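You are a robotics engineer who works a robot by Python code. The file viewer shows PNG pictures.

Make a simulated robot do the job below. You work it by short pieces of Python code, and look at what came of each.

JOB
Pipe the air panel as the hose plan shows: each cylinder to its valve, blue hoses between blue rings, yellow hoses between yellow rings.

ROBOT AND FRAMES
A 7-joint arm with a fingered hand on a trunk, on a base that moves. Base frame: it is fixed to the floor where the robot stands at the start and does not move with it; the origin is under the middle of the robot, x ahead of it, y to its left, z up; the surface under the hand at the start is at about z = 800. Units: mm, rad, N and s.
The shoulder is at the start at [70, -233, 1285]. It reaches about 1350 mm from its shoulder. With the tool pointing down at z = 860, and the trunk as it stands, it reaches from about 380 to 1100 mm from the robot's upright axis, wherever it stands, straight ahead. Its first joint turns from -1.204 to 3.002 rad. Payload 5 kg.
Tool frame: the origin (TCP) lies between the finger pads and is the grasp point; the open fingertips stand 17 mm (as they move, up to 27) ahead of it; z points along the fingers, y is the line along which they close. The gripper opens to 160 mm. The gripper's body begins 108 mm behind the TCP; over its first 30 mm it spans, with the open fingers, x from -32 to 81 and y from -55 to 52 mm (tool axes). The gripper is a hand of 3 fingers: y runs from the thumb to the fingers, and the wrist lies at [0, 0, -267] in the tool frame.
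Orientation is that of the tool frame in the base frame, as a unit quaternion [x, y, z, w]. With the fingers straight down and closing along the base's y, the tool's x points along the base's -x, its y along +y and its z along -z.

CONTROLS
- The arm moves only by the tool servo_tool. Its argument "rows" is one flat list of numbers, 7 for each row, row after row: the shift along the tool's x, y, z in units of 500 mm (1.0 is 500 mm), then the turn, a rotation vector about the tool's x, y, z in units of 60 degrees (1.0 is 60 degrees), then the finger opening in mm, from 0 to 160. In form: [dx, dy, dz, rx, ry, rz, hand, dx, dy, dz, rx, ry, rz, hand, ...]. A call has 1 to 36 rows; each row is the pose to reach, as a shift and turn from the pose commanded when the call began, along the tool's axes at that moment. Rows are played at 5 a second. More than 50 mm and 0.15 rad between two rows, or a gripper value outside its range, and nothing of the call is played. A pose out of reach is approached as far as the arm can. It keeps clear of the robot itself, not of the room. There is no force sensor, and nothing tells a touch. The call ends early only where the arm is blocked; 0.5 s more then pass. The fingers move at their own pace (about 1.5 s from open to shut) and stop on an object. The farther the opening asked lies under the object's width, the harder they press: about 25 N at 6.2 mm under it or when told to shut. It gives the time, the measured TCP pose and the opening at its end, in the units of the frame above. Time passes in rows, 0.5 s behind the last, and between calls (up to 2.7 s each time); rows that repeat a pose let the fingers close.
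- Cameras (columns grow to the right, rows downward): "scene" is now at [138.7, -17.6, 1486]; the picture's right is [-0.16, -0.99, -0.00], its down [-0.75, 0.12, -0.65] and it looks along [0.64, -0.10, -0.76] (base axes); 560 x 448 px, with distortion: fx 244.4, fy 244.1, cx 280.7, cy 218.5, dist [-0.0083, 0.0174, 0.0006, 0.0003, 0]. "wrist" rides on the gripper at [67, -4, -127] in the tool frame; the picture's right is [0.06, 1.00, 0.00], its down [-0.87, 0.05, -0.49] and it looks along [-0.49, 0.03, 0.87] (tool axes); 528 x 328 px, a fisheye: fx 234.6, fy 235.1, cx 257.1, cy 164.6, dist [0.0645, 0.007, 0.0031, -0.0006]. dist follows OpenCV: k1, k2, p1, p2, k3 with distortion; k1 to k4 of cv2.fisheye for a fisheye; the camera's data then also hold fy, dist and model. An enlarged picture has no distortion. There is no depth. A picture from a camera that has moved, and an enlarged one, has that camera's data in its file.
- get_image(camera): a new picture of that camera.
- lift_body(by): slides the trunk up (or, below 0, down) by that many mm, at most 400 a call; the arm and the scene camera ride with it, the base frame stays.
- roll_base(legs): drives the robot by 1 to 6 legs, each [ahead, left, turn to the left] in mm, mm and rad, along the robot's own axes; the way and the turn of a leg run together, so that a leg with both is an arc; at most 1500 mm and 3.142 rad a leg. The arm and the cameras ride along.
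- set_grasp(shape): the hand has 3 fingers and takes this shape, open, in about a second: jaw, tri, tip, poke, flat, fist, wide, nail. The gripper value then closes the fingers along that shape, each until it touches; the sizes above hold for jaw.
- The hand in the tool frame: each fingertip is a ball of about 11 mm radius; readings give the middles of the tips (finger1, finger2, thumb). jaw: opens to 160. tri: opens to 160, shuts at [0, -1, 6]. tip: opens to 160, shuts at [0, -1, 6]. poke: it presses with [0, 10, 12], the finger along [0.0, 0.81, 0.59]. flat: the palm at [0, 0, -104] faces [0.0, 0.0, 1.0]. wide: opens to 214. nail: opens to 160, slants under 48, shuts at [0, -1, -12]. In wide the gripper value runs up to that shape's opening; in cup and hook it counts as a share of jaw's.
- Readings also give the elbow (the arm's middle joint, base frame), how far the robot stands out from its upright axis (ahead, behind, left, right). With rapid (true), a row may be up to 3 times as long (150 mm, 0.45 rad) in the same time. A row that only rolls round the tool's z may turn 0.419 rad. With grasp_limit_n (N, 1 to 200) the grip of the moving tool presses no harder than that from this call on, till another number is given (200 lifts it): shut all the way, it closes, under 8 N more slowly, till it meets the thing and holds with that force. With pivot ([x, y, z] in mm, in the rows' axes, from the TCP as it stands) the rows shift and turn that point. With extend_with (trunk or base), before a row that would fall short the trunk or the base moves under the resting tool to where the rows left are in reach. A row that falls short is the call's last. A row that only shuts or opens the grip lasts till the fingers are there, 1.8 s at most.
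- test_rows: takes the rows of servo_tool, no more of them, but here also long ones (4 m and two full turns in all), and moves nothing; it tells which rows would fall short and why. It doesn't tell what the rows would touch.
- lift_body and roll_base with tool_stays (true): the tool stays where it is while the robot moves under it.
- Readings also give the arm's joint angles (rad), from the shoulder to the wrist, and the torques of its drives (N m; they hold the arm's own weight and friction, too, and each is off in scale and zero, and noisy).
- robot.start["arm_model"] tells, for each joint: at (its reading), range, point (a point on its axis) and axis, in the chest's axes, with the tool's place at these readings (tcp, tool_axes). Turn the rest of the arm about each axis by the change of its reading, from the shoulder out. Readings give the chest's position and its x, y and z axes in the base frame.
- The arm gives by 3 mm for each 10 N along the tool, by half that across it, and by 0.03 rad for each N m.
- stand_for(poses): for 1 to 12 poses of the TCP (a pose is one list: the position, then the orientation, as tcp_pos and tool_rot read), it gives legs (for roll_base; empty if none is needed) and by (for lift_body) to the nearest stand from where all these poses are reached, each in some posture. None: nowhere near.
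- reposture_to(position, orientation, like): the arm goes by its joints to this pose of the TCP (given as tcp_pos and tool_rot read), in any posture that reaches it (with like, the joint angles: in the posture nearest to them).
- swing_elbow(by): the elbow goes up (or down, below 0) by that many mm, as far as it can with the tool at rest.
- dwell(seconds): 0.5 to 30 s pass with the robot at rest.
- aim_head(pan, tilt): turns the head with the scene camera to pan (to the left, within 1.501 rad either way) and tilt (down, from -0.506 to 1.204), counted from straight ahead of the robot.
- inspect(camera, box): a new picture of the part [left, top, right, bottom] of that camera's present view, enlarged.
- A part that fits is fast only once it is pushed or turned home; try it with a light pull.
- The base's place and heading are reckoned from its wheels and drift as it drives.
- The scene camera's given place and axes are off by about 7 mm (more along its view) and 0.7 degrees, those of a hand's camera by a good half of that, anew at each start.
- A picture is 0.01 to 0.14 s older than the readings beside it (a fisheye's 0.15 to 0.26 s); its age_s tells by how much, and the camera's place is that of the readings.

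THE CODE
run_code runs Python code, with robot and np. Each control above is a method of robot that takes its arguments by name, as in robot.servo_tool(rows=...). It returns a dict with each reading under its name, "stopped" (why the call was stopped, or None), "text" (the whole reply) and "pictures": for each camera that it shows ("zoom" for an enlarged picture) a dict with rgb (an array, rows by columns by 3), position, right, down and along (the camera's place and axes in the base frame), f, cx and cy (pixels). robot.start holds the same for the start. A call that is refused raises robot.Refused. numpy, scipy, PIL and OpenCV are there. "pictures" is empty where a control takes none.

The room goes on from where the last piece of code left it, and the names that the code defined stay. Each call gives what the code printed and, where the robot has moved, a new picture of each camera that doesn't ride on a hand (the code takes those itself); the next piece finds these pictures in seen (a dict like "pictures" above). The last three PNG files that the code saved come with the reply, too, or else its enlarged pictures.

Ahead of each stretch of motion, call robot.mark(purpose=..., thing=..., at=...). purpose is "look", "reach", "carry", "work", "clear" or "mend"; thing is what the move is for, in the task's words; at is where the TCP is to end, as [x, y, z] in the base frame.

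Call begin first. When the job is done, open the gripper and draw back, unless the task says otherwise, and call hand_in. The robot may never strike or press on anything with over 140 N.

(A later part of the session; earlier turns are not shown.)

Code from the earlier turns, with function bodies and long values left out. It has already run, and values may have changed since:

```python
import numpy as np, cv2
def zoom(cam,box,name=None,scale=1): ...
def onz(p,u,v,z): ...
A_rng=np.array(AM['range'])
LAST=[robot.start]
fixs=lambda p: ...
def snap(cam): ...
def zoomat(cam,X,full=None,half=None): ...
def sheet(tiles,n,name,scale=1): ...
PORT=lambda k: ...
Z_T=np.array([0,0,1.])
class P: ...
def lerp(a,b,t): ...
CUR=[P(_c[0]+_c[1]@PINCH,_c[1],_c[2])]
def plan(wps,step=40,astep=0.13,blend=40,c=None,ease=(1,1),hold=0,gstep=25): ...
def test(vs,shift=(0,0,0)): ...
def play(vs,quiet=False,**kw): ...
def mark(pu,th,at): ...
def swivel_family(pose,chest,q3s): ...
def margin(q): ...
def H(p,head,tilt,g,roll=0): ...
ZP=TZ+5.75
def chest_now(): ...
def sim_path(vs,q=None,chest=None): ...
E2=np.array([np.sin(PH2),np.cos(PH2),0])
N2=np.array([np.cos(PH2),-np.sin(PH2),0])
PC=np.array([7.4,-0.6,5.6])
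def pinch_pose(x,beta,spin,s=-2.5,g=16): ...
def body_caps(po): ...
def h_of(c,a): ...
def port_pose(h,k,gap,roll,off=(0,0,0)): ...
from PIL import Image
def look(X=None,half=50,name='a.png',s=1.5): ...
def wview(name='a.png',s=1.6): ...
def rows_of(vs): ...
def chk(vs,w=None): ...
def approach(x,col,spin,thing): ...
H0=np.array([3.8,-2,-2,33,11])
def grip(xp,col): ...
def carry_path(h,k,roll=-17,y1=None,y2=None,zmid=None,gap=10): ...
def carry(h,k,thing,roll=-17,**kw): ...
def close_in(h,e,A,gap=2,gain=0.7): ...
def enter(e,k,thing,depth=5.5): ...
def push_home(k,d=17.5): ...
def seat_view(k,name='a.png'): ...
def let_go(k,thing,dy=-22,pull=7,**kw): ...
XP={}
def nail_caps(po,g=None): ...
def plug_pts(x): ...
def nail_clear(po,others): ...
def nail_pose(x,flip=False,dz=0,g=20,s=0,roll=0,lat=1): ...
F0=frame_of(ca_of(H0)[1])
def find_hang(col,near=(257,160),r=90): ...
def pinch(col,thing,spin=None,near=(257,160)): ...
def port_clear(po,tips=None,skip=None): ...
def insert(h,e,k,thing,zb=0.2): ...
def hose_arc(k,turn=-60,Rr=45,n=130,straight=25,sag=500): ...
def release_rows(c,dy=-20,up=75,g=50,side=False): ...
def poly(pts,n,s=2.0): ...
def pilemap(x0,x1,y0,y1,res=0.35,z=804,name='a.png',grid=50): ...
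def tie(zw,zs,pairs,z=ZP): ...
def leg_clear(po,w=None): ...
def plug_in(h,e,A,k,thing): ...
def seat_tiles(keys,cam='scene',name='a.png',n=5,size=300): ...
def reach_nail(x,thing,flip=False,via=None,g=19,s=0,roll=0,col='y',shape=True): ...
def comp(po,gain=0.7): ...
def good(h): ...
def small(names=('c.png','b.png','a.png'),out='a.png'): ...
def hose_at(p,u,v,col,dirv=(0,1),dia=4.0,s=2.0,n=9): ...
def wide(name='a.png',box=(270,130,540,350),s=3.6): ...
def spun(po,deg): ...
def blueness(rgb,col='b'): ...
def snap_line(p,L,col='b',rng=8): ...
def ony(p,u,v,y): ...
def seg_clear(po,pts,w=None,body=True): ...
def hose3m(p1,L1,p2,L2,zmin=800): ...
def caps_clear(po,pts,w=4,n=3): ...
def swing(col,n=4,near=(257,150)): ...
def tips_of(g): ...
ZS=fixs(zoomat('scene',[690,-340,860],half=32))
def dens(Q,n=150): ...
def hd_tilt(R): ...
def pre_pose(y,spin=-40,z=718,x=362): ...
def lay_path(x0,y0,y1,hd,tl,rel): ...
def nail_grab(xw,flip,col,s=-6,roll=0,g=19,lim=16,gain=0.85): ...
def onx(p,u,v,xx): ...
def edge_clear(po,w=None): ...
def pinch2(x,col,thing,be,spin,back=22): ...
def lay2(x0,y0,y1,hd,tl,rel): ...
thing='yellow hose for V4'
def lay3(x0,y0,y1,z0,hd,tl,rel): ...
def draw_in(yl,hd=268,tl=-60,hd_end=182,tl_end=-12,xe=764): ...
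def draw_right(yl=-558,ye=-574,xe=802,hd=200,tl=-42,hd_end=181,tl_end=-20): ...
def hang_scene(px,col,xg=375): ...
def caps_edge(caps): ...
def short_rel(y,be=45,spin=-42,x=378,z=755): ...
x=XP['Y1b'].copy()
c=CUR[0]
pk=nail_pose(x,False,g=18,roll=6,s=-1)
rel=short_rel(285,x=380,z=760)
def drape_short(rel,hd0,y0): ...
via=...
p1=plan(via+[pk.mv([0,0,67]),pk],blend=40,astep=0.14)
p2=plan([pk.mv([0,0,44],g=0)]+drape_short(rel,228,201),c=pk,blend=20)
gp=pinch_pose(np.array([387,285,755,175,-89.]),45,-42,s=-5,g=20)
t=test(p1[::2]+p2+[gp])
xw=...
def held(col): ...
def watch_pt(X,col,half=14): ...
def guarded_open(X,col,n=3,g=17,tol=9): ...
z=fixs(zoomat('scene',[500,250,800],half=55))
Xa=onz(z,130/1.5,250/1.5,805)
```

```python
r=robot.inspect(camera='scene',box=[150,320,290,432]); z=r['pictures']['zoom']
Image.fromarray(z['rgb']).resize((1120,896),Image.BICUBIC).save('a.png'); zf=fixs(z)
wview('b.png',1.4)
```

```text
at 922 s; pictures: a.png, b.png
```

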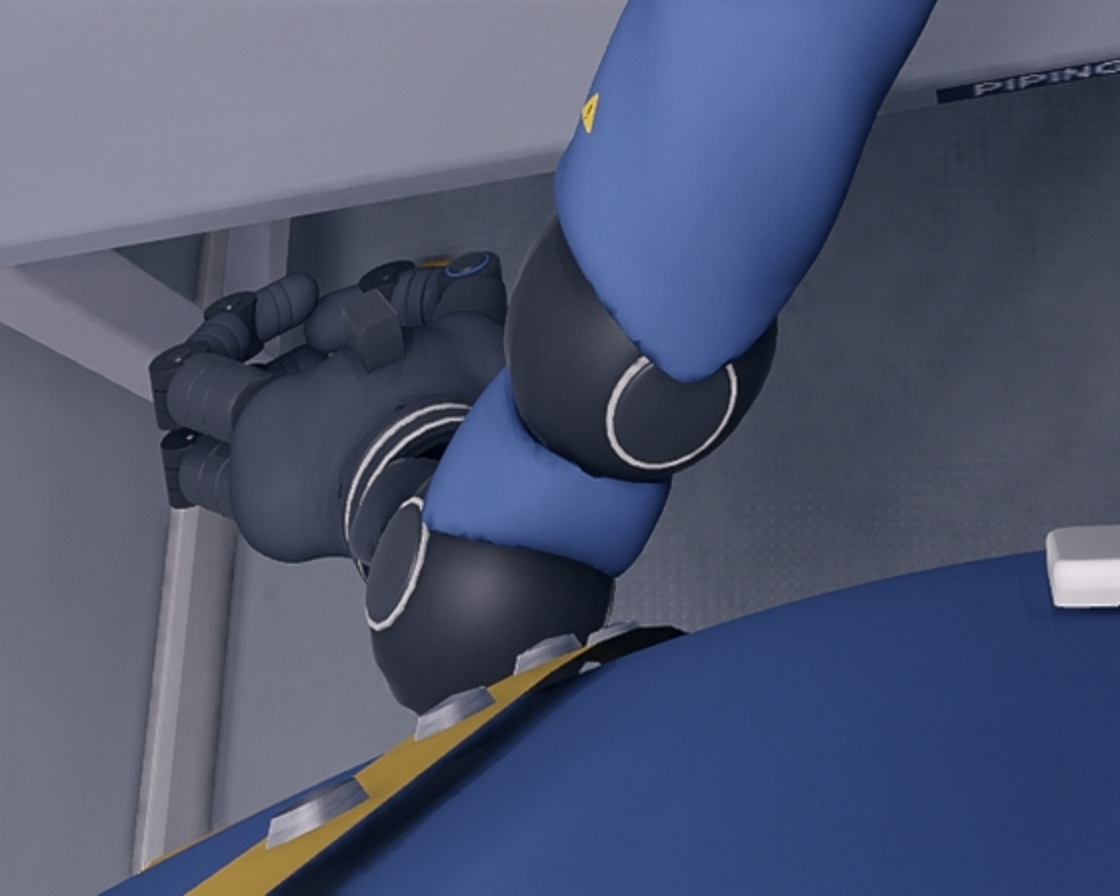

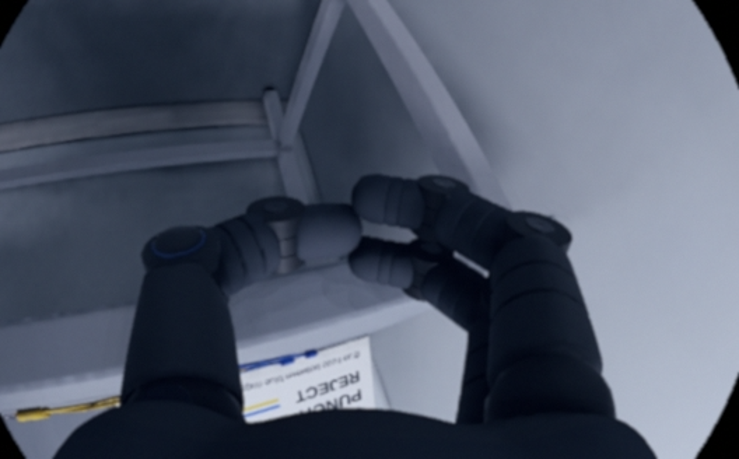

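```python
x=XP['Y2a'].copy(); x[4]=0; c=CUR[0]
for roll in(0,4,6): print(roll,nail_clear(nail_pose(x,True,g=18,roll=roll,s=-7),['Y2b']))
pk=nail_pose(x,True,g=18,roll=4,s=-7)
via=[P([372,280,830],c.R,18),H([450,200,930],165,-10,18),H([600,50,960],120,0,18)]
p1=plan(via+[pk.mv([0,0,67]),pk],blend=40,astep=0.14); print(len(p1),test(p1))
fx=H(PORT('CODEy')-[45,0,0],203,-8,0)
for hd,tl in((200,-45),(220,-55),(240,-50),(265,-45),(200,-70)):
    p2=plan([pk.mv([0,0,44]),H([640,130,1000],140,tl*.2,0),H([610,300,1130],(140+hd)/2,tl*.6,0),H([580,340,1330],hd,tl,0),H([545,0,1345],hd,tl,0),H([555,-290,1330],hd,tl,0),H([660,-318,1130],(hd+203)/2,tl*.5,0),fx],c=pk,blend=50)
    allv=p1[3::8]+[pk]+[p2[int(round(i))] for i in np.linspace(0,len(p2)-1,30)]
    print(hd,tl,len(p1[3::8])+1,len(p2),test(allv)[:150])
sheet([ZS['rgb']],1,'a.png')
```

```text
0 {'Y2b': np.float64(-0.4)}
4 {'Y2b': np.float64(2.7)}
6 {'Y2b': np.float64(4.2)}
20 would fall short: row 10, 11, 12, 13, 14, 15, 16 (row 10: joint 6 at its end (1 is at the shoulder); short by 34.0 mm and 0.122 rad; another posture of the arm reaches the last pose; with extend_with the robot looks for a place from which the rows are in reach)
200 -45 4 44 would fall short: row 2, 3, 7, 8, 9, 10, 11, 12, 13, 14, 15, 16, 17, 18, 19, 20, 21, 22, 23, 24, 25, 26, 27, 28, 29, 30, 31, 32, 33, 34 (row 2: joint 
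220 -55 4 45 would fall short: row 2, 3, 7, 8, 9, 10, 11, 12, 13, 14, 17, 20, 21, 22, 23, 24, 25, 26, 27, 28, 29, 30, 31, 32, 33, 34 (row 2: joint 6 at its end (1 
240 -50 4 48 would fall short: row 2, 3, 7, 8, 9, 10, 11, 12, 13, 16, 19, 20, 21, 22, 23, 24, 25, 26, 27, 28, 29, 30, 31, 32, 33, 34 (row 2: joint 6 at its end (1 
265 -45 4 51 would fall short: row 2, 3, 7, 8, 9, 10, 11, 12, 14, 17, 18, 19, 20, 21, 22, 23, 24, 25, 26, 27, 28, 29, 30, 31, 32, 33, 34 (row 2: joint 6 at its end
200 -70 4 44 would fall short: row 2, 3, 8, 9, 10, 11, 12, 13, 14, 15, 16, 17, 20, 21, 22, 23, 24, 25, 26, 27, 28, 29, 30, 31, 32, 33 (row 2: joint 6 at its end (1
at 922 s; pictures: scene, a.png
```

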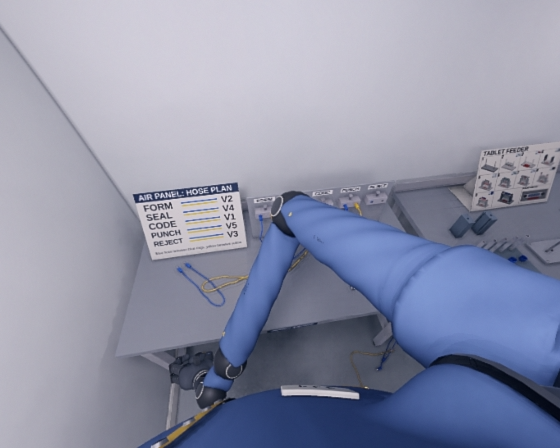

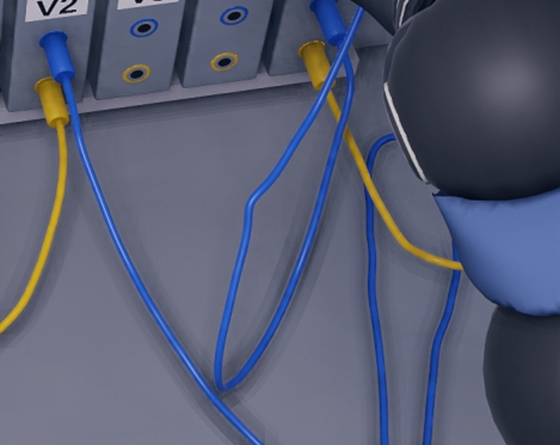

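```python
import time, inspect
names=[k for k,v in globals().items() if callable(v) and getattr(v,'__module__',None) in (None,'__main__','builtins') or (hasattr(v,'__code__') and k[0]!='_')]
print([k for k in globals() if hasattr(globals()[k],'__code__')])
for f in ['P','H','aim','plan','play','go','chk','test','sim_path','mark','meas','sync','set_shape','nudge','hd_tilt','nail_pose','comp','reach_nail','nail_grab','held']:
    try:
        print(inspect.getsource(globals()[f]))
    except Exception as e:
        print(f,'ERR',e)
r=robot.get_image(camera='scene')
from PIL import Image
Image.fromarray(r['pictures']['scene']['rgb']).resize((1120,896),Image.LANCZOS).save('s.png')
```

```text
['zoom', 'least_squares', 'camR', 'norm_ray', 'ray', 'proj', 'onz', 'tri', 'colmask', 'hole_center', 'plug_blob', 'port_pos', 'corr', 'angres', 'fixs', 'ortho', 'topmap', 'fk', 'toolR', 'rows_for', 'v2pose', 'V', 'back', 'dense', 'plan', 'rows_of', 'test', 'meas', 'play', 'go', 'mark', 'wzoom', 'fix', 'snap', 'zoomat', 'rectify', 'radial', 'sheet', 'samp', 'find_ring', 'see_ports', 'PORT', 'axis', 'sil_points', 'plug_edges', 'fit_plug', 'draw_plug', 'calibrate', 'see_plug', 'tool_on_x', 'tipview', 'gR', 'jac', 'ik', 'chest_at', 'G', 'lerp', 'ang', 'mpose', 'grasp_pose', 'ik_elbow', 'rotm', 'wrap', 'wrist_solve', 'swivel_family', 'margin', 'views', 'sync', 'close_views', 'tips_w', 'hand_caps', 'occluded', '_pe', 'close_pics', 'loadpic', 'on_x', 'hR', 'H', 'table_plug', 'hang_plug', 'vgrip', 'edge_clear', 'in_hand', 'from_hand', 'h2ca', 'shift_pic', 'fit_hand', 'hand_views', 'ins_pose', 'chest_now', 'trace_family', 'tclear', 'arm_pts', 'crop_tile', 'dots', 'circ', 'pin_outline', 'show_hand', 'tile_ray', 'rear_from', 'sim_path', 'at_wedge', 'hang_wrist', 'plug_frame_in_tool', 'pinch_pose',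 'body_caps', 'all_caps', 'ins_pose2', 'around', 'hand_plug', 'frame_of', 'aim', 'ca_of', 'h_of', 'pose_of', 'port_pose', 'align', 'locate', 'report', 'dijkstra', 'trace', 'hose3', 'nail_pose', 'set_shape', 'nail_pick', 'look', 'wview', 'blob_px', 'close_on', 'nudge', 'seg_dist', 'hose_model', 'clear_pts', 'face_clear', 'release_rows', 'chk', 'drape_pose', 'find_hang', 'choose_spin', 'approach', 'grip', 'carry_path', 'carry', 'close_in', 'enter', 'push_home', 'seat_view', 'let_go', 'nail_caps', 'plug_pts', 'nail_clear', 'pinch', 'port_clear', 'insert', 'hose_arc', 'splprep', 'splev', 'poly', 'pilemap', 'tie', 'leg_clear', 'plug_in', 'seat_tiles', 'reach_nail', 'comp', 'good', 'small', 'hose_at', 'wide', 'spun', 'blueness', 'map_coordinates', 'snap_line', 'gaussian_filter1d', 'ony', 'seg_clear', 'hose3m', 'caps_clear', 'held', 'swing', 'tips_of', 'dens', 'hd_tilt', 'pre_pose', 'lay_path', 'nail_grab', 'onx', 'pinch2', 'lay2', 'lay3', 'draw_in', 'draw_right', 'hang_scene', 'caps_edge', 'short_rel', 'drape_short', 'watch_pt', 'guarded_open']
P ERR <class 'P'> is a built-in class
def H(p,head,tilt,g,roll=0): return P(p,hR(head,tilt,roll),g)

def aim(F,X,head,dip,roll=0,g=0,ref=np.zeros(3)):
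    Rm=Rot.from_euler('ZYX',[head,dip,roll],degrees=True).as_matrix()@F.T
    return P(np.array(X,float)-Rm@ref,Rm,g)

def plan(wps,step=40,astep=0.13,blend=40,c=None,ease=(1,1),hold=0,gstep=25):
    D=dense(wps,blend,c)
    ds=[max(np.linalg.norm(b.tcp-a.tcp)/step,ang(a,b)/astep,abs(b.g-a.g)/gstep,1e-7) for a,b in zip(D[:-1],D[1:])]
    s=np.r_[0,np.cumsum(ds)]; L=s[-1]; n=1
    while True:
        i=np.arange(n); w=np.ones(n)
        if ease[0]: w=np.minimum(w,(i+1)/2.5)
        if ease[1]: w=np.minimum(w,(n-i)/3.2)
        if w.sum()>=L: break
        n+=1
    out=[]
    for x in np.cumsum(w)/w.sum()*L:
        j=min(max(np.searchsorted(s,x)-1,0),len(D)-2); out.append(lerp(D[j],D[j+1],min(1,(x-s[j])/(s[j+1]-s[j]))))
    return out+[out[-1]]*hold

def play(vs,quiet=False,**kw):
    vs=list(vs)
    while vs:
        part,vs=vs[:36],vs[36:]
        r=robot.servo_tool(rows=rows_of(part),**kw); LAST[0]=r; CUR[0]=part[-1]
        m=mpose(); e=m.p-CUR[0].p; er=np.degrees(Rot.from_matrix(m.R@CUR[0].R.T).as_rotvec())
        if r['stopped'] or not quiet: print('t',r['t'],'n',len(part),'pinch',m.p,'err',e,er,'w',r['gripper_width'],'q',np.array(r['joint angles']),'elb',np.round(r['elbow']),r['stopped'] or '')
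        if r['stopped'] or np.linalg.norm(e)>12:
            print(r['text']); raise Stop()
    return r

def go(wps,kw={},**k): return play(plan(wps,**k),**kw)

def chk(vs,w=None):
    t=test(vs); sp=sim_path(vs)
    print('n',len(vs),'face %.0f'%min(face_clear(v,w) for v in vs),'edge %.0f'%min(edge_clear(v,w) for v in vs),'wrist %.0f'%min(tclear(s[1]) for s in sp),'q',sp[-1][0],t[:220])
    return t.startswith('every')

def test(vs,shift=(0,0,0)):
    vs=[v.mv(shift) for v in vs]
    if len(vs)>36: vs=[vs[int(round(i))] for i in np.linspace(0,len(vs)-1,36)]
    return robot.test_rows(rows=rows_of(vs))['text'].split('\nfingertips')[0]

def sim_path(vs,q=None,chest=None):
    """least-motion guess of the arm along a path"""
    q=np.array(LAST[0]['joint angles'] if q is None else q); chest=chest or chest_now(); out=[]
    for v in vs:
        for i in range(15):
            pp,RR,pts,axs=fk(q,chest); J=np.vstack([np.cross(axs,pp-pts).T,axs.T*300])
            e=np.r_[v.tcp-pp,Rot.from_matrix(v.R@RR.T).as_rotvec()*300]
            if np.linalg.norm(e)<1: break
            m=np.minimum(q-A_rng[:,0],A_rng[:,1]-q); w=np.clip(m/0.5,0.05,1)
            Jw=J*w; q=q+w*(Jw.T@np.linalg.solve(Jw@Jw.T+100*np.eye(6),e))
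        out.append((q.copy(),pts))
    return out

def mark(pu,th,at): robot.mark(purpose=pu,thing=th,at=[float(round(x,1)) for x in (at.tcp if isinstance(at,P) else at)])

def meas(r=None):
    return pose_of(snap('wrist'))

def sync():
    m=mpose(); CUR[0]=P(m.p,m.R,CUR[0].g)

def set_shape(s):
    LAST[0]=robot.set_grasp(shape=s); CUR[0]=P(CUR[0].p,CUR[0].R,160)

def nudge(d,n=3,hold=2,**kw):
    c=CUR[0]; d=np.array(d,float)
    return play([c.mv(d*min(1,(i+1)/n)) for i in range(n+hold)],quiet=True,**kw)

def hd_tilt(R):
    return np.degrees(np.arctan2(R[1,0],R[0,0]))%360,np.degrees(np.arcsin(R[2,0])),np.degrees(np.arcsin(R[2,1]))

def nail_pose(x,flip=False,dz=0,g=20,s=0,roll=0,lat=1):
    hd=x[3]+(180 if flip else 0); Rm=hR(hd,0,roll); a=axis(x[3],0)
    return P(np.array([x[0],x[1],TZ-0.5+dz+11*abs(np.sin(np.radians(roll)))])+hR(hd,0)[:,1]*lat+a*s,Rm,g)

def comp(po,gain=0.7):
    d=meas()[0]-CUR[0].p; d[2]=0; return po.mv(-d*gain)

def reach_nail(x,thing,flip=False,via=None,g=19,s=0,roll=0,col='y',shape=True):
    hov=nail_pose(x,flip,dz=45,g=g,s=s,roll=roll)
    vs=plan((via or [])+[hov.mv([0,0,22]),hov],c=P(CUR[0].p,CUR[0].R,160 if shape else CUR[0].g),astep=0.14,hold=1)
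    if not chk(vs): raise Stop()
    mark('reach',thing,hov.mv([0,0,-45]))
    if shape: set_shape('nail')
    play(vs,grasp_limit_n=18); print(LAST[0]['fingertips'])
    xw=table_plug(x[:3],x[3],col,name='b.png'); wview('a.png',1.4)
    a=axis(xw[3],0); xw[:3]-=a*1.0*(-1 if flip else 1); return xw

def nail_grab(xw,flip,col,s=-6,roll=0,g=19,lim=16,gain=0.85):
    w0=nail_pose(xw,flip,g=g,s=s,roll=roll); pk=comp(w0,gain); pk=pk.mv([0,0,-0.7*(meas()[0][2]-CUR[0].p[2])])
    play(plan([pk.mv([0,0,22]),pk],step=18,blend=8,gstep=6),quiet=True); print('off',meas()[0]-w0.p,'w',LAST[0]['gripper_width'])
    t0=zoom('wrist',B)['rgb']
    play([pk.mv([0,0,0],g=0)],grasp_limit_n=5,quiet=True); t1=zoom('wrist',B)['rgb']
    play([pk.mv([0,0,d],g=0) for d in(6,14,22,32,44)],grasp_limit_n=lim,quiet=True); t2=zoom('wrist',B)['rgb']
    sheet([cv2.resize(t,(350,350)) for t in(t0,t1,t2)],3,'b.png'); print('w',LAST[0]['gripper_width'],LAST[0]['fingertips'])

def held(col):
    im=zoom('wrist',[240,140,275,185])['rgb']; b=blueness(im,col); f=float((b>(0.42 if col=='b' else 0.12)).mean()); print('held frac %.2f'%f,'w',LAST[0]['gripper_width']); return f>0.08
at 922 s; pictures: s.png
```

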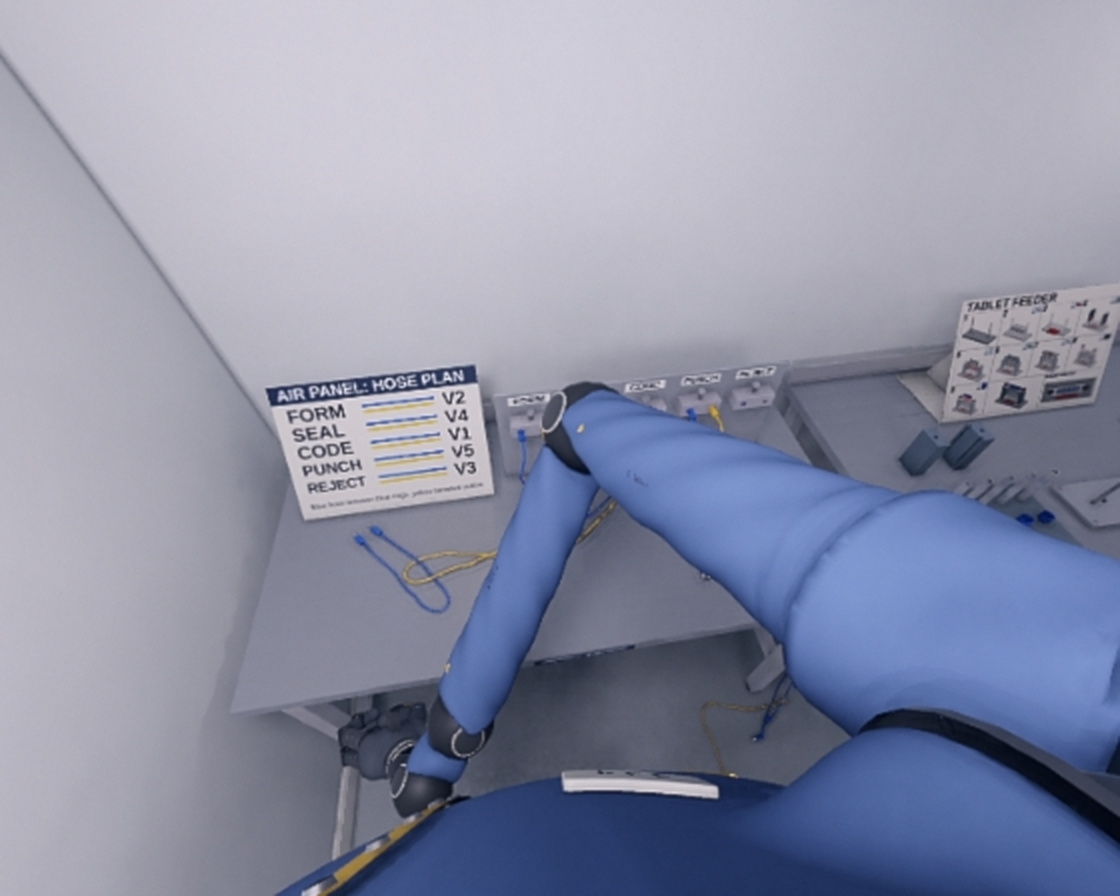

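```python
print([a for a in dir(CUR[0]) if a[0]!='_'])
Image.fromarray(robot.get_image(camera='wrist')['pictures']['wrist']['rgb']).resize((1056,656),Image.LANCZOS).save('s.png')
```

```text
['R', 'g', 'mv', 'p', 'tcp']
at 922 s; pictures: s.png
```

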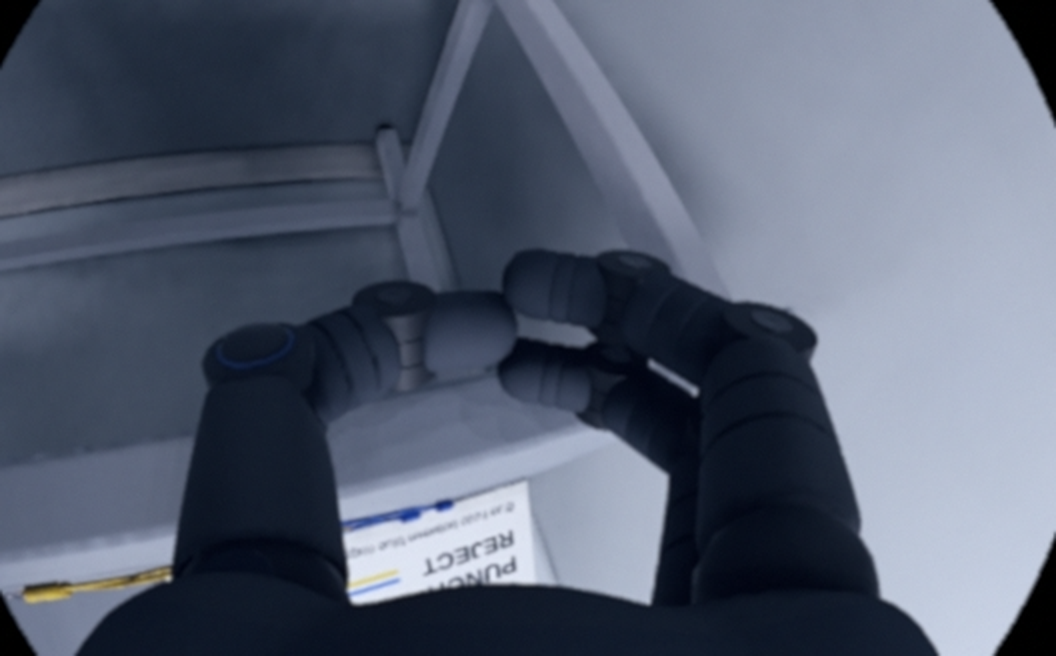

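```python
print(F0)
Image.fromarray(robot.get_image(camera='wrist')['pictures']['wrist']['rgb']).save('s.png')
```

```text
[[ 0.37 -0.57  0.73]
 [-0.43 -0.8  -0.41]
 [ 0.82 -0.16 -0.54]]
at 922 s; pictures: s.png
```

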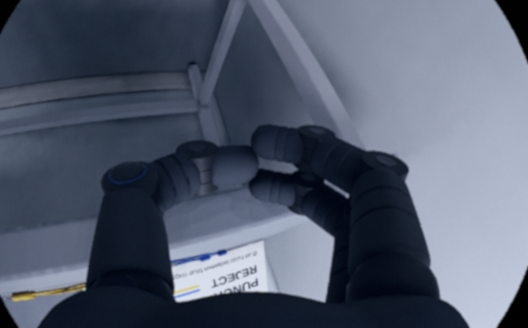

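```python
print('H0',H0,'PC',PC,'N2',N2,'E2',E2,'Z_T',Z_T); print(A_rng)
print(LAST[0]['fingertips'])
Image.fromarray(robot.get_image(camera='wrist')['pictures']['wrist']['rgb'][::4,::4]).save('s.png')
```

```text
H0 [ 3.8 -2.  -2.  33.  11. ] PC [ 7.4 -0.6  5.6] N2 [ 0.87 -0.49  0.  ] E2 [0.49 0.87 0.  ] Z_T [0. 0. 1.]
[[-1.15  2.97]
 [-0.4   2.57]
 [-2.57  2.57]
 [ 0.03  2.51]
 [-1.47  1.47]
 [-2.01  2.01]
 [-3.    3.  ]]
[[15.1, 4.8, -12.5], [-15.3, 5.1, -13.4], [-0.5, -8.2, -15.0]]
at 922 s; pictures: s.png
```

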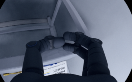

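```python
np.set_printoptions(precision=2,suppress=True,linewidth=160)
ch=chest_now(); print(ch[0], LAST[0]['elbow'], LAST[0]['joint angles'])
q3s=np.arange(-2.5,2.55,0.25)
def fam(po,name=''):
    out=swivel_family(po,ch,q3s)
    ok=[(round(q[2],2),round(margin(q),2)) for q,o,e in out if o and margin(q)>0.0]
    best=max([(margin(q),tuple(np.round(q,2)),tuple(np.round(e))) for q,o,e in out if o],default=None)
    print(name,'q3 ok:',[a for a,b in ok],'best',None if best is None else (round(best[0],2),np.array(best[1]),np.array(best[2])))
Y2a=np.array([656.7,-5.2,ZP,-71.7,0])
fam(CUR[0],'now')
fam(nail_pose(Y2a,True,s=-7,roll=4),'pick')
fam(H([600,150,950],130,0,0),'via')
for hd,tl in((108,0),(150,0),(180,0),(180,-30),(220,-45),(265,-45),(265,-70),(150,-45)):
    fam(H([580,340,1150],hd,tl,0),'lift1150 %d %d'%(hd,tl))
    fam(H([580,340,1330],hd,tl,0),'lift1330 %d %d'%(hd,tl))
fam(H([785,-322,985],203,0,0),'fixture')
fam(port_pose(H0,'CODEy',0,-17),'port')
Image.fromarray(robot.get_image(camera='wrist')['pictures']['wrist']['rgb'][::4,::4]).save('s.png')
```

```text
[   4.9   -1.2 1539.9] [545.2, -114.7, 1263.5] [1.103, -0.176, -2.564, 1.806, 0.176, -1.255, 0.916]
now q3 ok: [np.float64(-2.5), np.float64(-2.25), np.float64(-2.0), np.float64(-1.75), np.float64(-1.5), np.float64(-1.25), np.float64(-1.0), np.float64(-0.75), np.float64(-0.5)] best (np.float64(0.69), array([ 0.22,  0.29, -1.5 ,  1.81,  0.5 , -0.91, -0.7 ]), array([ 193., -356., 1007.]))
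pick q3 ok: [np.float64(-2.5), np.float64(-2.25), np.float64(-2.0), np.float64(-1.75), np.float64(-1.5), np.float64(-0.5), np.float64(-0.25)] best (np.float64(0.41), array([ 1.21,  0.4 , -2.  ,  1.61, -1.05, -0.29,  2.45]), array([ 560., -420., 1342.]))
via q3 ok: [np.float64(-2.5), np.float64(-2.25), np.float64(-2.0), np.float64(-1.75)] best (np.float64(0.32), array([ 1.4 ,  0.23, -2.  ,  1.81, -1.15, -0.27,  2.43]), array([ 614., -323., 1432.]))
lift1150 108 0 q3 ok: [np.float64(-1.75)] best (np.float64(0.02), array([ 1.52, -0.04, -1.75,  1.69, -1.4 , -0.07,  2.98]), array([ 628., -169., 1509.]))
lift1330 108 0 q3 ok: [np.float64(-2.25)] best (np.float64(0.09), array([ 2.43, -0.3 , -2.25,  1.71, -0.49,  0.69, -2.92]), array([ 432.,  -35., 1925.]))
lift1150 150 0 q3 ok: [np.float64(-2.25), np.float64(-2.0), np.float64(-1.75)] best (np.float64(0.27), array([ 1.79, -0.13, -2.  ,  1.69, -1.09,  0.17,  2.33]), array([ 612., -125., 1647.]))
lift1330 150 0 q3 ok: [np.float64(-2.25), np.float64(-2.0), np.float64(-1.75)] best (np.float64(0.27), array([ 2.15, -0.13, -2.  ,  1.71, -0.99,  0.5 ,  2.39]), array([ 540., -123., 1830.]))
lift1150 180 0 q3 ok: [np.float64(-2.25), np.float64(-2.0), np.float64(-1.75)] best (np.float64(0.27), array([ 1.79, -0.13, -2.  ,  1.69, -1.09,  0.17,  1.81]), array([ 612., -125., 1647.]))
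lift1330 180 0 q3 ok: [np.float64(-2.25), np.float64(-2.0), np.float64(-1.75)] best (np.float64(0.27), array([ 2.15, -0.13, -2.  ,  1.71, -0.99,  0.5 ,  1.86]), array([ 540., -123., 1830.]))
lift1150 180 -30 q3 ok: [] best (np.float64(-0.78), array([ 3.33, -1.19, -2.25,  1.87,  0.3 ,  0.07,  2.92]), array([  59.,  301., 1725.]))
lift1330 180 -30 q3 ok: [np.float64(-2.0)] best (np.float64(0.18), array([ 2.26, -0.22, -2.  ,  1.91, -1.08,  0.  ,  2.1 ]), array([ 496.,  -73., 1873.]))
lift1150 220 -45 q3 ok: [np.float64(-2.25), np.float64(-2.0), np.float64(-1.75), np.float64(-1.5), np.float64(-1.25), np.float64(-1.0)] best (np.float64(0.44), array([ 1.6 ,  0.04, -2.  ,  2.08, -0.86, -0.92,  1.12]), array([ 632., -217., 1542.]))
lift1330 220 -45 q3 ok: [np.float64(-2.25), np.float64(-2.0), np.float64(-1.75), np.float64(-1.5), np.float64(-1.0)] best (np.float64(0.36), array([ 2.1 , -0.01, -2.  ,  2.15, -0.8 , -0.55,  1.4 ]), array([ 561., -191., 1813.]))
lift1150 265 -45 q3 ok: [np.float64(-2.5), np.float64(-2.25), np.float64(-2.0), np.float64(-1.75), np.float64(-1.5), np.float64(-1.25), np.float64(-1.0), np.float64(-0.5)] best (np.float64(0.53), array([ 1.11,  0.31, -1.5 ,  1.98, -0.81, -0.43, -0.19]), array([ 561., -367., 1303.]))
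lift1330 265 -45 q3 ok: [np.float64(-2.5), np.float64(-2.25), np.float64(-2.0), np.float64(-1.75), np.float64(-1.5), np.float64(-1.25), np.float64(-1.0)] best (np.float64(0.46), array([ 1.45,  0.31, -1.5 ,  2.05, -0.87, -0.24,  0.13]), array([ 613., -364., 1480.]))
lift1150 265 -70 q3 ok: [np.float64(-2.5), np.float64(-2.25), np.float64(-2.0), np.float64(-1.75), np.float64(-1.5), np.float64(-1.25), np.float64(-1.0), np.float64(-0.75), np.float64(-0.5)] best (np.float64(0.53), array([ 0.73,  0.38, -1.25,  1.98, -0.51, -0.3 , -0.67]), array([ 434., -406., 1150.]))
lift1330 265 -70 q3 ok: [np.float64(-2.5), np.float64(-2.25), np.float64(-2.0), np.float64(-1.75), np.float64(-1.5), np.float64(-1.25), np.float64(-1.0), np.float64(-0.75)] best (np.float64(0.4), array([ 1.01,  0.38, -1.25,  2.12, -0.61, -0.34, -0.3 ]), array([ 529., -406., 1268.]))
lift1150 150 -45 q3 ok: [] best (np.float64(-0.21), array([ 2.11, -0.61, -2.25,  1.68, -1.28,  0.03,  2.7 ]), array([ 463.,  116., 1746.]))
lift1330 150 -45 q3 ok: [] best (np.float64(-0.45), array([ 3.05, -0.85, -2.25,  1.75, -0.45,  0.61,  2.92]), array([ 123.,  212., 1885.]))
fixture q3 ok: [np.float64(-2.5), np.float64(-2.25), np.float64(-2.0), np.float64(-1.75), np.float64(-1.5), np.float64(-1.25)] best (np.float64(0.38), array([ 1.49,  0.87, -2.  ,  1.68, -1.09, -0.1 ,  0.39]), array([ 453., -639., 1496.]))
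port q3 ok: [np.float64(-2.5), np.float64(-2.25), np.float64(-1.75), np.float64(-1.5), np.float64(-1.25), np.float64(-1.0), np.float64(-0.75), np.float64(-0.5), np.float64(-0.25), np.float64(0.0), np.float64(0.25)] best (np.float64(0.5), array([ 0.38,  0.86, -1.  ,  2.01,  0.85, -1.17,  2.41]), array([ 234., -638., 1189.]))
at 922 s; pictures: s.png
```

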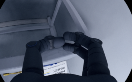

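```python
hov=nail_pose(Y2a,True,dz=45,g=19,s=-7,roll=4)
c=CUR[0]
routes={
'a':[c.mv([-15,0,60]),H([400,250,900],183,-20,19,10),H([520,130,930],160,0,19),hov.mv([0,0,40]),hov],
'b':[c.mv([-15,0,60]),H([400,230,920],200,-25,19,10),H([520,60,960],200,0,19),H([630,0,930],150,0,19),hov.mv([0,0,30]),hov],
'c':[c.mv([-15,0,60]),H([420,200,920],183,-37,19,21),H([560,0,950],183,-20,19,10),H([640,0,930],150,0,19),hov.mv([0,0,30]),hov],
'd':[c.mv([-15,0,60]),H([400,260,900],183,0,19,0),H([520,130,930],183,0,19),H([640,0,930],150,0,19),hov.mv([0,0,30]),hov],
}
for k,W in routes.items():
    vs=plan(W,astep=0.14); print(k,len(vs),test(vs)[:600]); print('  sim',sim_path(vs)[-1][0])
Image.fromarray(robot.get_image(camera='wrist')['pictures']['wrist']['rgb'][::4,::4]).save('s.png')
```

```text
a 20 would fall short: row 10, 11, 12, 13, 14, 15, 16, 17 (row 10: joint 6 at its end (1 is at the shoulder); short by 19.0 mm and 0.07 rad; another posture of the arm reaches the last pose; with extend_with the robot looks for a place from which the rows are in reach)
  sim [ 1.72 -0.07 -2.69  1.67 -0.44  0.13  2.93]
b 25 would fall short: row 11, 12, 13, 14, 15, 16, 17, 18, 19, 20, 21, 22 (row 11: joint 6 at its end (1 is at the shoulder); short by 32.0 mm and 0.07 rad; another posture of the arm reaches the last pose; with extend_with the robot looks for a place from which the rows are in reach)
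  sim [ 1.7  -0.04 -2.65  1.66 -0.49  0.12  2.91]
c 26 would fall short: row 8, 9, 10, 18, 19, 20, 21, 22, 23 (row 8: joint 6 at its end (1 is at the shoulder); short by 35.0 mm and 0.105 rad; another posture of the arm reaches the last pose; with extend_with the robot looks for a place from which the rows are in reach)
  sim [ 1.03  0.35 -1.49  1.54 -1.49 -0.45  2.41]
d 23 would fall short: row 9, 10, 11, 12, 13, 14, 15, 16, 17, 18, 19 (row 9: joint 6 at its end (1 is at the shoulder); short by 26.0 mm and 0.0 rad; another posture of the arm reaches the last pose; with extend_with the robot looks for a place from which the rows are in reach)
  sim [ 1.7  -0.04 -2.65  1.66 -0.49  0.12  2.91]
at 922 s; pictures: scene, s.png
```

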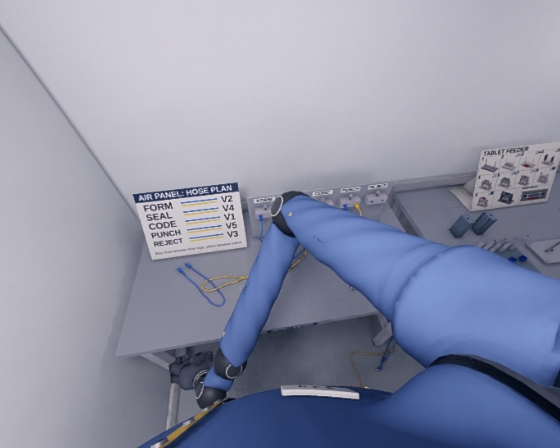

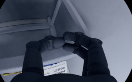

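```python
am=robot.start['arm_model']
print({k:(v if k!='joints' else None) for k,v in am.items()} if isinstance(am,dict) else am)
if isinstance(am,dict) and 'joints' in am:
    for j in am['joints']: print(j)
vs=plan(routes['d'],astep=0.14)
for i,(v,s) in enumerate(zip(vs,sim_path(vs))): print(i+1,np.round(v.p),np.round(hd_tilt(v.R)),s[0],np.round(s[1][3]))
print(robot.test_rows(rows=rows_of(vs)))
Image.fromarray(robot.get_image(camera='wrist')['pictures']['wrist']['rgb'][::4,::4]).save('s.png')
```

```text
{'at': [2.18236, 0.50876, -1.81846, 1.90154, -1.46102, 0.51644, 1.35455], 'range': [[-1.15192, 2.96706], [-0.40143, 2.56563], [-2.56563, 2.56563], [0.03491, 2.51327], [-1.46608, 1.46608], [-2.00713, 2.00713], [-3.00197, 3.00197]], 'point': [[64.4, -141.2, 1.3], [64.4, -229.2, 1.6], [184.5, -311.0, 86.8], [484.6, -469.9, 288.4], [629.7, -70.2, 265.7], [675.8, -80.6, 184.2], [676.2, -80.9, 129.2]], 'axis': [[0.0, -1.0, 0.0031], [0.5777, -0.0026, -0.8162], [0.7129, -0.4855, 0.5061], [-0.4626, 0.2168, 0.8597], [0.8454, -0.1842, 0.5014], [0.2148, 0.9767, -0.0034], [0.0078, -0.0052, -1.0]], 'slides': [False, False, False, False, False, False, False], 'tcp': [677.9, -82.0, -82.6], 'tool_axes': [[-1.0, 0.0001, -0.0078], [0.0002, 1.0, -0.0052], [0.0078, -0.0052, -1.0]]}
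1 [376. 285. 775.] [183. -37.  21.] [ 1.14 -0.19 -2.56  1.84  0.1  -1.27  1.02] [ 554. -103. 1286.]
2 [369. 285. 807.] [183. -36.  21.] [ 1.24 -0.3  -2.54  1.9  -0.34 -1.28  1.52] [ 562.  -47. 1339.]
3 [371. 281. 834.] [185. -31.  18.] [ 1.38 -0.43 -2.5   1.94 -0.78 -1.08  2.08] [ 554.   26. 1415.]
4 [377. 276. 848.] [185. -24.  15.] [ 1.46 -0.44 -2.45  1.95 -0.8  -0.87  2.13] [ 561.   30. 1458.]
5 [384. 272. 862.] [185. -17.  11.] [ 1.54 -0.44 -2.41  1.94 -0.79 -0.66  2.15] [ 566.   32. 1499.]
6 [390. 267. 877.] [185. -11.   7.] [ 1.61 -0.44 -2.38  1.92 -0.76 -0.45  2.15] [ 567.   32. 1536.]
7 [397. 262. 891.] [184.  -4.   3.] [ 1.68 -0.44 -2.36  1.89 -0.73 -0.23  2.15] [ 566.   33. 1567.]
8 [420. 238. 905.] [183.  -0.   0.] [ 1.76 -0.44 -2.41  1.88 -0.64 -0.08  2.15] [ 563.   31. 1609.]
9 [447. 210. 912.] [183.  -0.  -0.] [ 1.83 -0.44 -2.48  1.9  -0.53 -0.05  2.14] [ 559.   28. 1641.]
10 [473. 181. 918.] [183.  -0.  -0.] [ 1.88 -0.43 -2.55  1.92 -0.43 -0.04  2.12] [ 557.   22. 1665.]
11 [500. 152. 925.] [183.   0.   0.] [ 1.91 -0.39 -2.59  1.93 -0.39 -0.03  2.08] [ 563.    2. 1679.]
12 [527. 123. 929.] [180.   0.   0.] [ 1.92 -0.35 -2.63  1.94 -0.36 -0.02  2.07] [ 572.  -23. 1687.]
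13 [554.  93. 930.] [174.   0.   0.] [ 1.91 -0.27 -2.65  1.93 -0.37 -0.01  2.1 ] [ 586.  -62. 1686.]
14 [581.  64. 930.] [166.   0.   0.] [ 1.89 -0.19 -2.65  1.91 -0.4   0.    2.15] [ 600. -105. 1681.]
15 [608.  35. 930.] [159.   0.   0.] [ 1.88 -0.12 -2.65  1.89 -0.43  0.02  2.2 ] [ 609. -146. 1677.]
16 [632.  10. 928.] [151.   0.  -0.] [ 1.86 -0.06 -2.65  1.86 -0.45  0.03  2.27] [ 615. -180. 1670.]
17 [643.   0. 921.] [143.   0.  -1.] [ 1.84 -0.04 -2.65  1.83 -0.46  0.05  2.37] [ 618. -191. 1661.]
18 [646.   1. 911.] [135.   0.  -1.] [ 1.82 -0.04 -2.65  1.8  -0.47  0.07  2.5 ] [ 620. -189. 1650.]
19 [648.   1. 901.] [127.   0.  -2.] [ 1.8  -0.04 -2.65  1.78 -0.48  0.09  2.63] [ 622. -189. 1639.]
20 [651.   1. 891.] [119.   0.  -3.] [ 1.78 -0.04 -2.65  1.75 -0.48  0.11  2.76] [ 624. -188. 1627.]
21 [654.   2. 879.] [112.   0.  -4.] [ 1.76 -0.04 -2.65  1.72 -0.49  0.12  2.87] [ 626. -189. 1615.]
22 [655.   2. 859.] [108.  -0.  -4.] [ 1.72 -0.04 -2.65  1.68 -0.49  0.12  2.91] [ 628. -190. 1594.]
23 [655.   2. 847.] [108.  -0.  -4.] [ 1.7  -0.04 -2.65  1.66 -0.49  0.12  2.91] [ 629. -190. 1581.]
{'stopped': None, 'text': 'would fall short: row 9, 10, 11, 12, 13, 14, 15, 16, 17, 18, 19 (row 9: joint 6 at its end (1 is at the shoulder); short by 26.0 mm and 0.0 rad; another posture of the arm reaches the last pose; with extend_with the robot looks for a place from which the rows are in reach)\nfingertips at the last pose, as now bent (base frame): [[654.0, 20.0, 858.0], [663.0, -8.0, 858.0], [646.0, 2.0, 861.0]]', 'would fall short': 'row 9, 10, 11, 12, 13, 14, 15, 16, 17, 18, 19 (row 9: joint 6 at its end (1 is at the shoulder); short by 26.0 mm and 0.0 rad; another posture of the arm reaches the last pose; with extend_with the robot looks for a place from which the rows are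 in reach)', 'fingertips at the last pose, as now bent (base frame)': [[654.0, 20.0, 858.0], [663.0, -8.0, 858.0], [646.0, 2.0, 861.0]], 'pictures': {}}
at 922 s; pictures: scene, s.png
```

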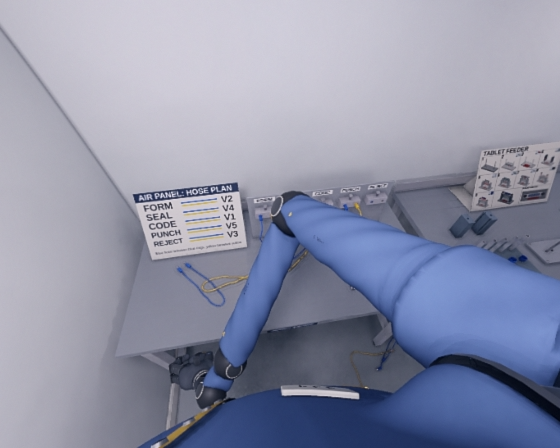

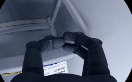

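```python
c=CUR[0]
routes={
'e':[c.mv([-15,0,60]),H([400,250,950],183,-10,19,5),H([520,150,1050],183,0,19),H([640,20,980],150,0,19),hov.mv([0,0,40]),hov],
'f':[c.mv([-15,0,60]),H([430,230,900],200,-37,19,21),H([620,100,930],210,-25,19,10),H([700,0,930],180,0,19),H([670,0,900],140,0,19),hov.mv([0,0,25]),hov],
'g':[c.mv([-15,0,60]),H([430,285,900],183,-25,19,15),H([600,250,920],183,0,19,0),H([680,80,920],160,0,19),hov.mv([0,0,30]),hov],
'h':[c.mv([-15,0,60]),H([430,285,880],183,-10,19,-10),H([600,200,920],170,10,19,-15),H([680,50,920],140,5,19,-10),hov.mv([0,0,30]),hov],
'i':[c.mv([-15,0,60]),H([430,250,880],183,-25,19,25),H([600,100,920],170,-15,19,25),H([670,20,900],130,-5,19,10),hov.mv([0,0,30]),hov],
}
for k,W in routes.items():
    for st,a in((40,0.14),(28,0.1)):
        vs=plan(W,astep=a,step=st); print(k,len(vs),test(vs)[:200])
Image.fromarray(robot.get_image(camera='wrist')['pictures']['wrist']['rgb'][::4,::4]).save('s.png')
```

```text
e 24 would fall short: row 8, 9, 10, 11, 12, 13, 14, 15, 16, 17, 18, 19, 20, 21, 22 (row 8: joint 6 at its end (1 is at the shoulder); short by 36.0 mm and 0.07 rad; another posture of the arm reaches the 
e 32 would fall short: row 10, 11, 12, 13, 14, 15, 16, 17, 18, 19, 20, 21, 22, 23, 24, 25, 26, 27, 28, 29 (row 10: joint 6 at its end (1 is at the shoulder); short by 19.0 mm and 0.052 rad; another posture
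f 29 every row is in reach
f 39 every row is in reach
g 24 every row is in reach
g 33 every row is in reach
h 21 would fall short: row 10, 11 (row 10: the arm would meet the robot's body; short by 5.0 mm and 0.017 rad; another posture of the arm reaches the last pose; with extend_with the robot looks for a place
h 29 would fall short: row 14, 15, 16 (row 14: the arm would meet the robot's body; short by 9.0 mm and 0.017 rad; another posture of the arm reaches the last pose; with extend_with the robot looks for a p
i 24 would fall short: row 8, 9, 10, 11, 12, 13, 14, 15, 16, 17, 18, 19, 20, 21 (row 8: joint 6 at its end (1 is at the shoulder); short by 10.0 mm and 0.07 rad; another posture of the arm reaches the last
i 33 would fall short: row 11, 12, 13, 14, 15, 16, 17, 18, 19, 20, 21, 22, 23, 24, 25, 26, 27, 28, 29, 30 (row 11: joint 6 at its end (1 is at the shoulder); short by 15.0 mm and 0.087 rad; another posture
at 922 s; pictures: scene, s.png
```

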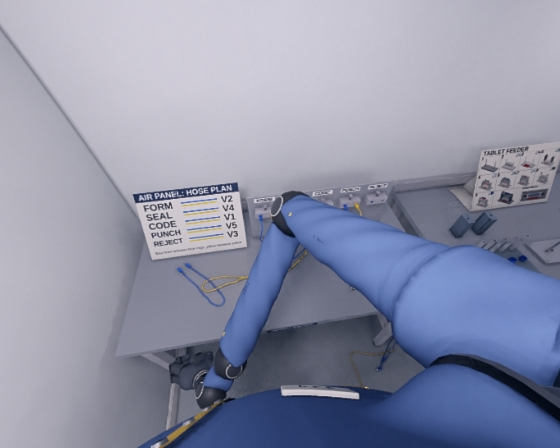

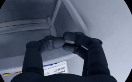

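```python
c=CUR[0]
via=[c.mv([-15,0,60]),H([430,285,900],183,-25,19,15),H([600,240,920],183,0,19,0),H([668,80,915],160,0,19)]
xw=reach_nail(Y2a,'yellow hose for V4',flip=True,via=via,g=19,s=-7,roll=4,col='y',shape=False)
print(xw)
```

```text
n 25 face 72 edge 16 wrist 185 q [ 1.34  0.29 -1.99  1.6  -1.13 -0.17  2.56] every row is in reach
t 929.2 n 25 pinch [654.48   5.16 845.88] err [-0.97  3.4  -0.78] [-0.16  0.06  0.14] w 18.4 q [ 0.26  0.06 -0.64  1.67  0.58 -1.98 -0.27] elb [ 245. -244. 1006.] 
[[14.3, 20.3, -11.8], [-15.0, 20.4, -12.0], [0.2, -21.1, -12.6]]
plug [657.04  -2.03 805.42 -71.97  -6.31] [52] 1.76
[657.35  -2.98 805.42 -71.97  -6.31]
at 929 s; pictures: scene, b.png, a.png
```

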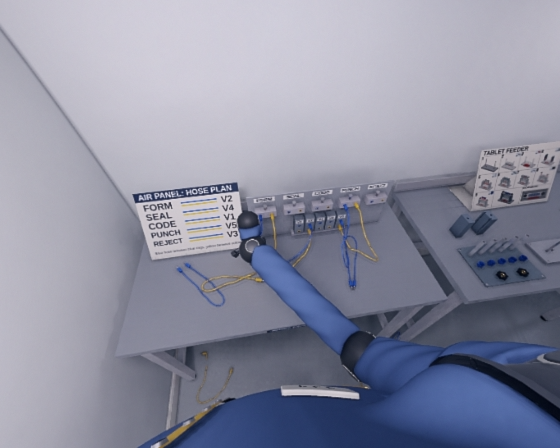

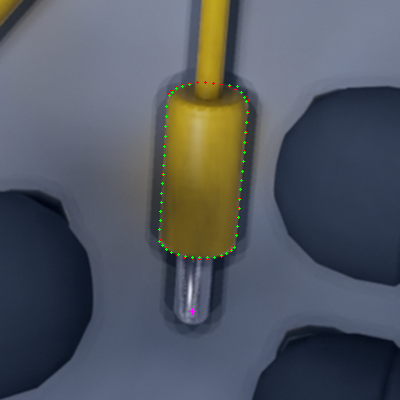

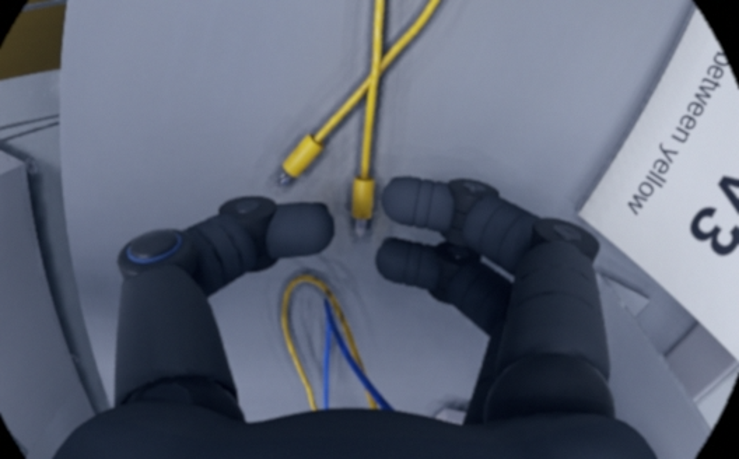

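```python
pk=nail_pose(xw,True,g=19,s=-7,roll=4)
print(test(plan([pk.mv([0,0,22]),pk,pk.mv([0,0,44])],step=18,blend=8)))
FX=H([745,-322,990],203,0,0)
L={
'a':[pk,pk.mv([0,0,60]),H([650,100,1050],160,0,0),H([620,240,1340],230,-35,0),H([540,100,1360],250,-45,0),H([500,-280,1355],265,-45,0)],
'b':[pk,pk.mv([0,0,60]),H([650,60,1000],170,0,0),H([640,150,1150],230,-25,0),H([620,240,1345],265,-45,0),H([530,100,1360],265,-45,0),H([500,-280,1355],265,-45,0)],
'c':[pk,pk.mv([-5,15,60]),H([650,80,1000],150,0,0,-25),H([640,150,1150],180,-10,0,-35),H([620,240,1345],200,-20,0,-45),H([530,100,1360],220,-35,0,-35),H([500,-280,1355],250,-45,0,-20)],
}
for k,W in L.items():
    vs=plan(W,astep=0.14); print(k,len(vs),test(vs)[:300])
z=zoom('scene',[180,335,260,415]); Image.fromarray(z['rgb']).resize((800,800*z['rgb'].shape[0]//z['rgb'].shape[1]),Image.BICUBIC).save('a.png')
S=fixs(snap('scene'))
for u,v in((204,354),(231,370),(197,398),(220,398)): print(onz(S,u,v,6))
pilemap(420,830,-620,-150,res=0.5,name='b.png');
```

```text
every row is in reach
a 34 would fall short: row 4, 5, 6, 7, 8, 9, 10, 11, 12, 13, 14, 15, 16, 17, 18, 19, 20, 21, 22, 23, 24, 25, 26, 27, 28, 29, 30, 31, 32, 33, 34 (row 4: joint 6 at its end (1 is at the shoulder); short by 10.0 mm and 0.035 rad; another posture of the arm reaches the last pose; with extend_with the robot l
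b 38 would fall short: row 5, 6, 7, 8, 9, 10, 11, 12, 13, 14, 15, 16, 17, 18, 19, 20, 21, 22, 23, 24, 25, 26, 27, 28, 29, 30, 31, 32, 33, 34, 35, 36 (row 5: joint 6 at its end (1 is at the shoulder); short by 11.0 mm and 0.07 rad; another posture of the arm reaches the last pose; with extend_with the rob
c 33 would fall short: row 12, 13, 14, 15, 16, 17, 18, 19, 20, 21, 22, 23, 24, 25, 26, 27, 28, 29, 30, 31, 32, 33 (row 12: the arm would meet the robot's body; short by 26.0 mm and 0.07 rad; another posture of the arm reaches the last pose; with extend_with the robot looks for a place from which the rows
[579.92 423.39   6.  ]
[463.68 256.71   6.  ]
[358.28 452.79   6.  ]
[336.1  322.73   6.  ]
at 929 s; pictures: scene, a.png, b.png
```

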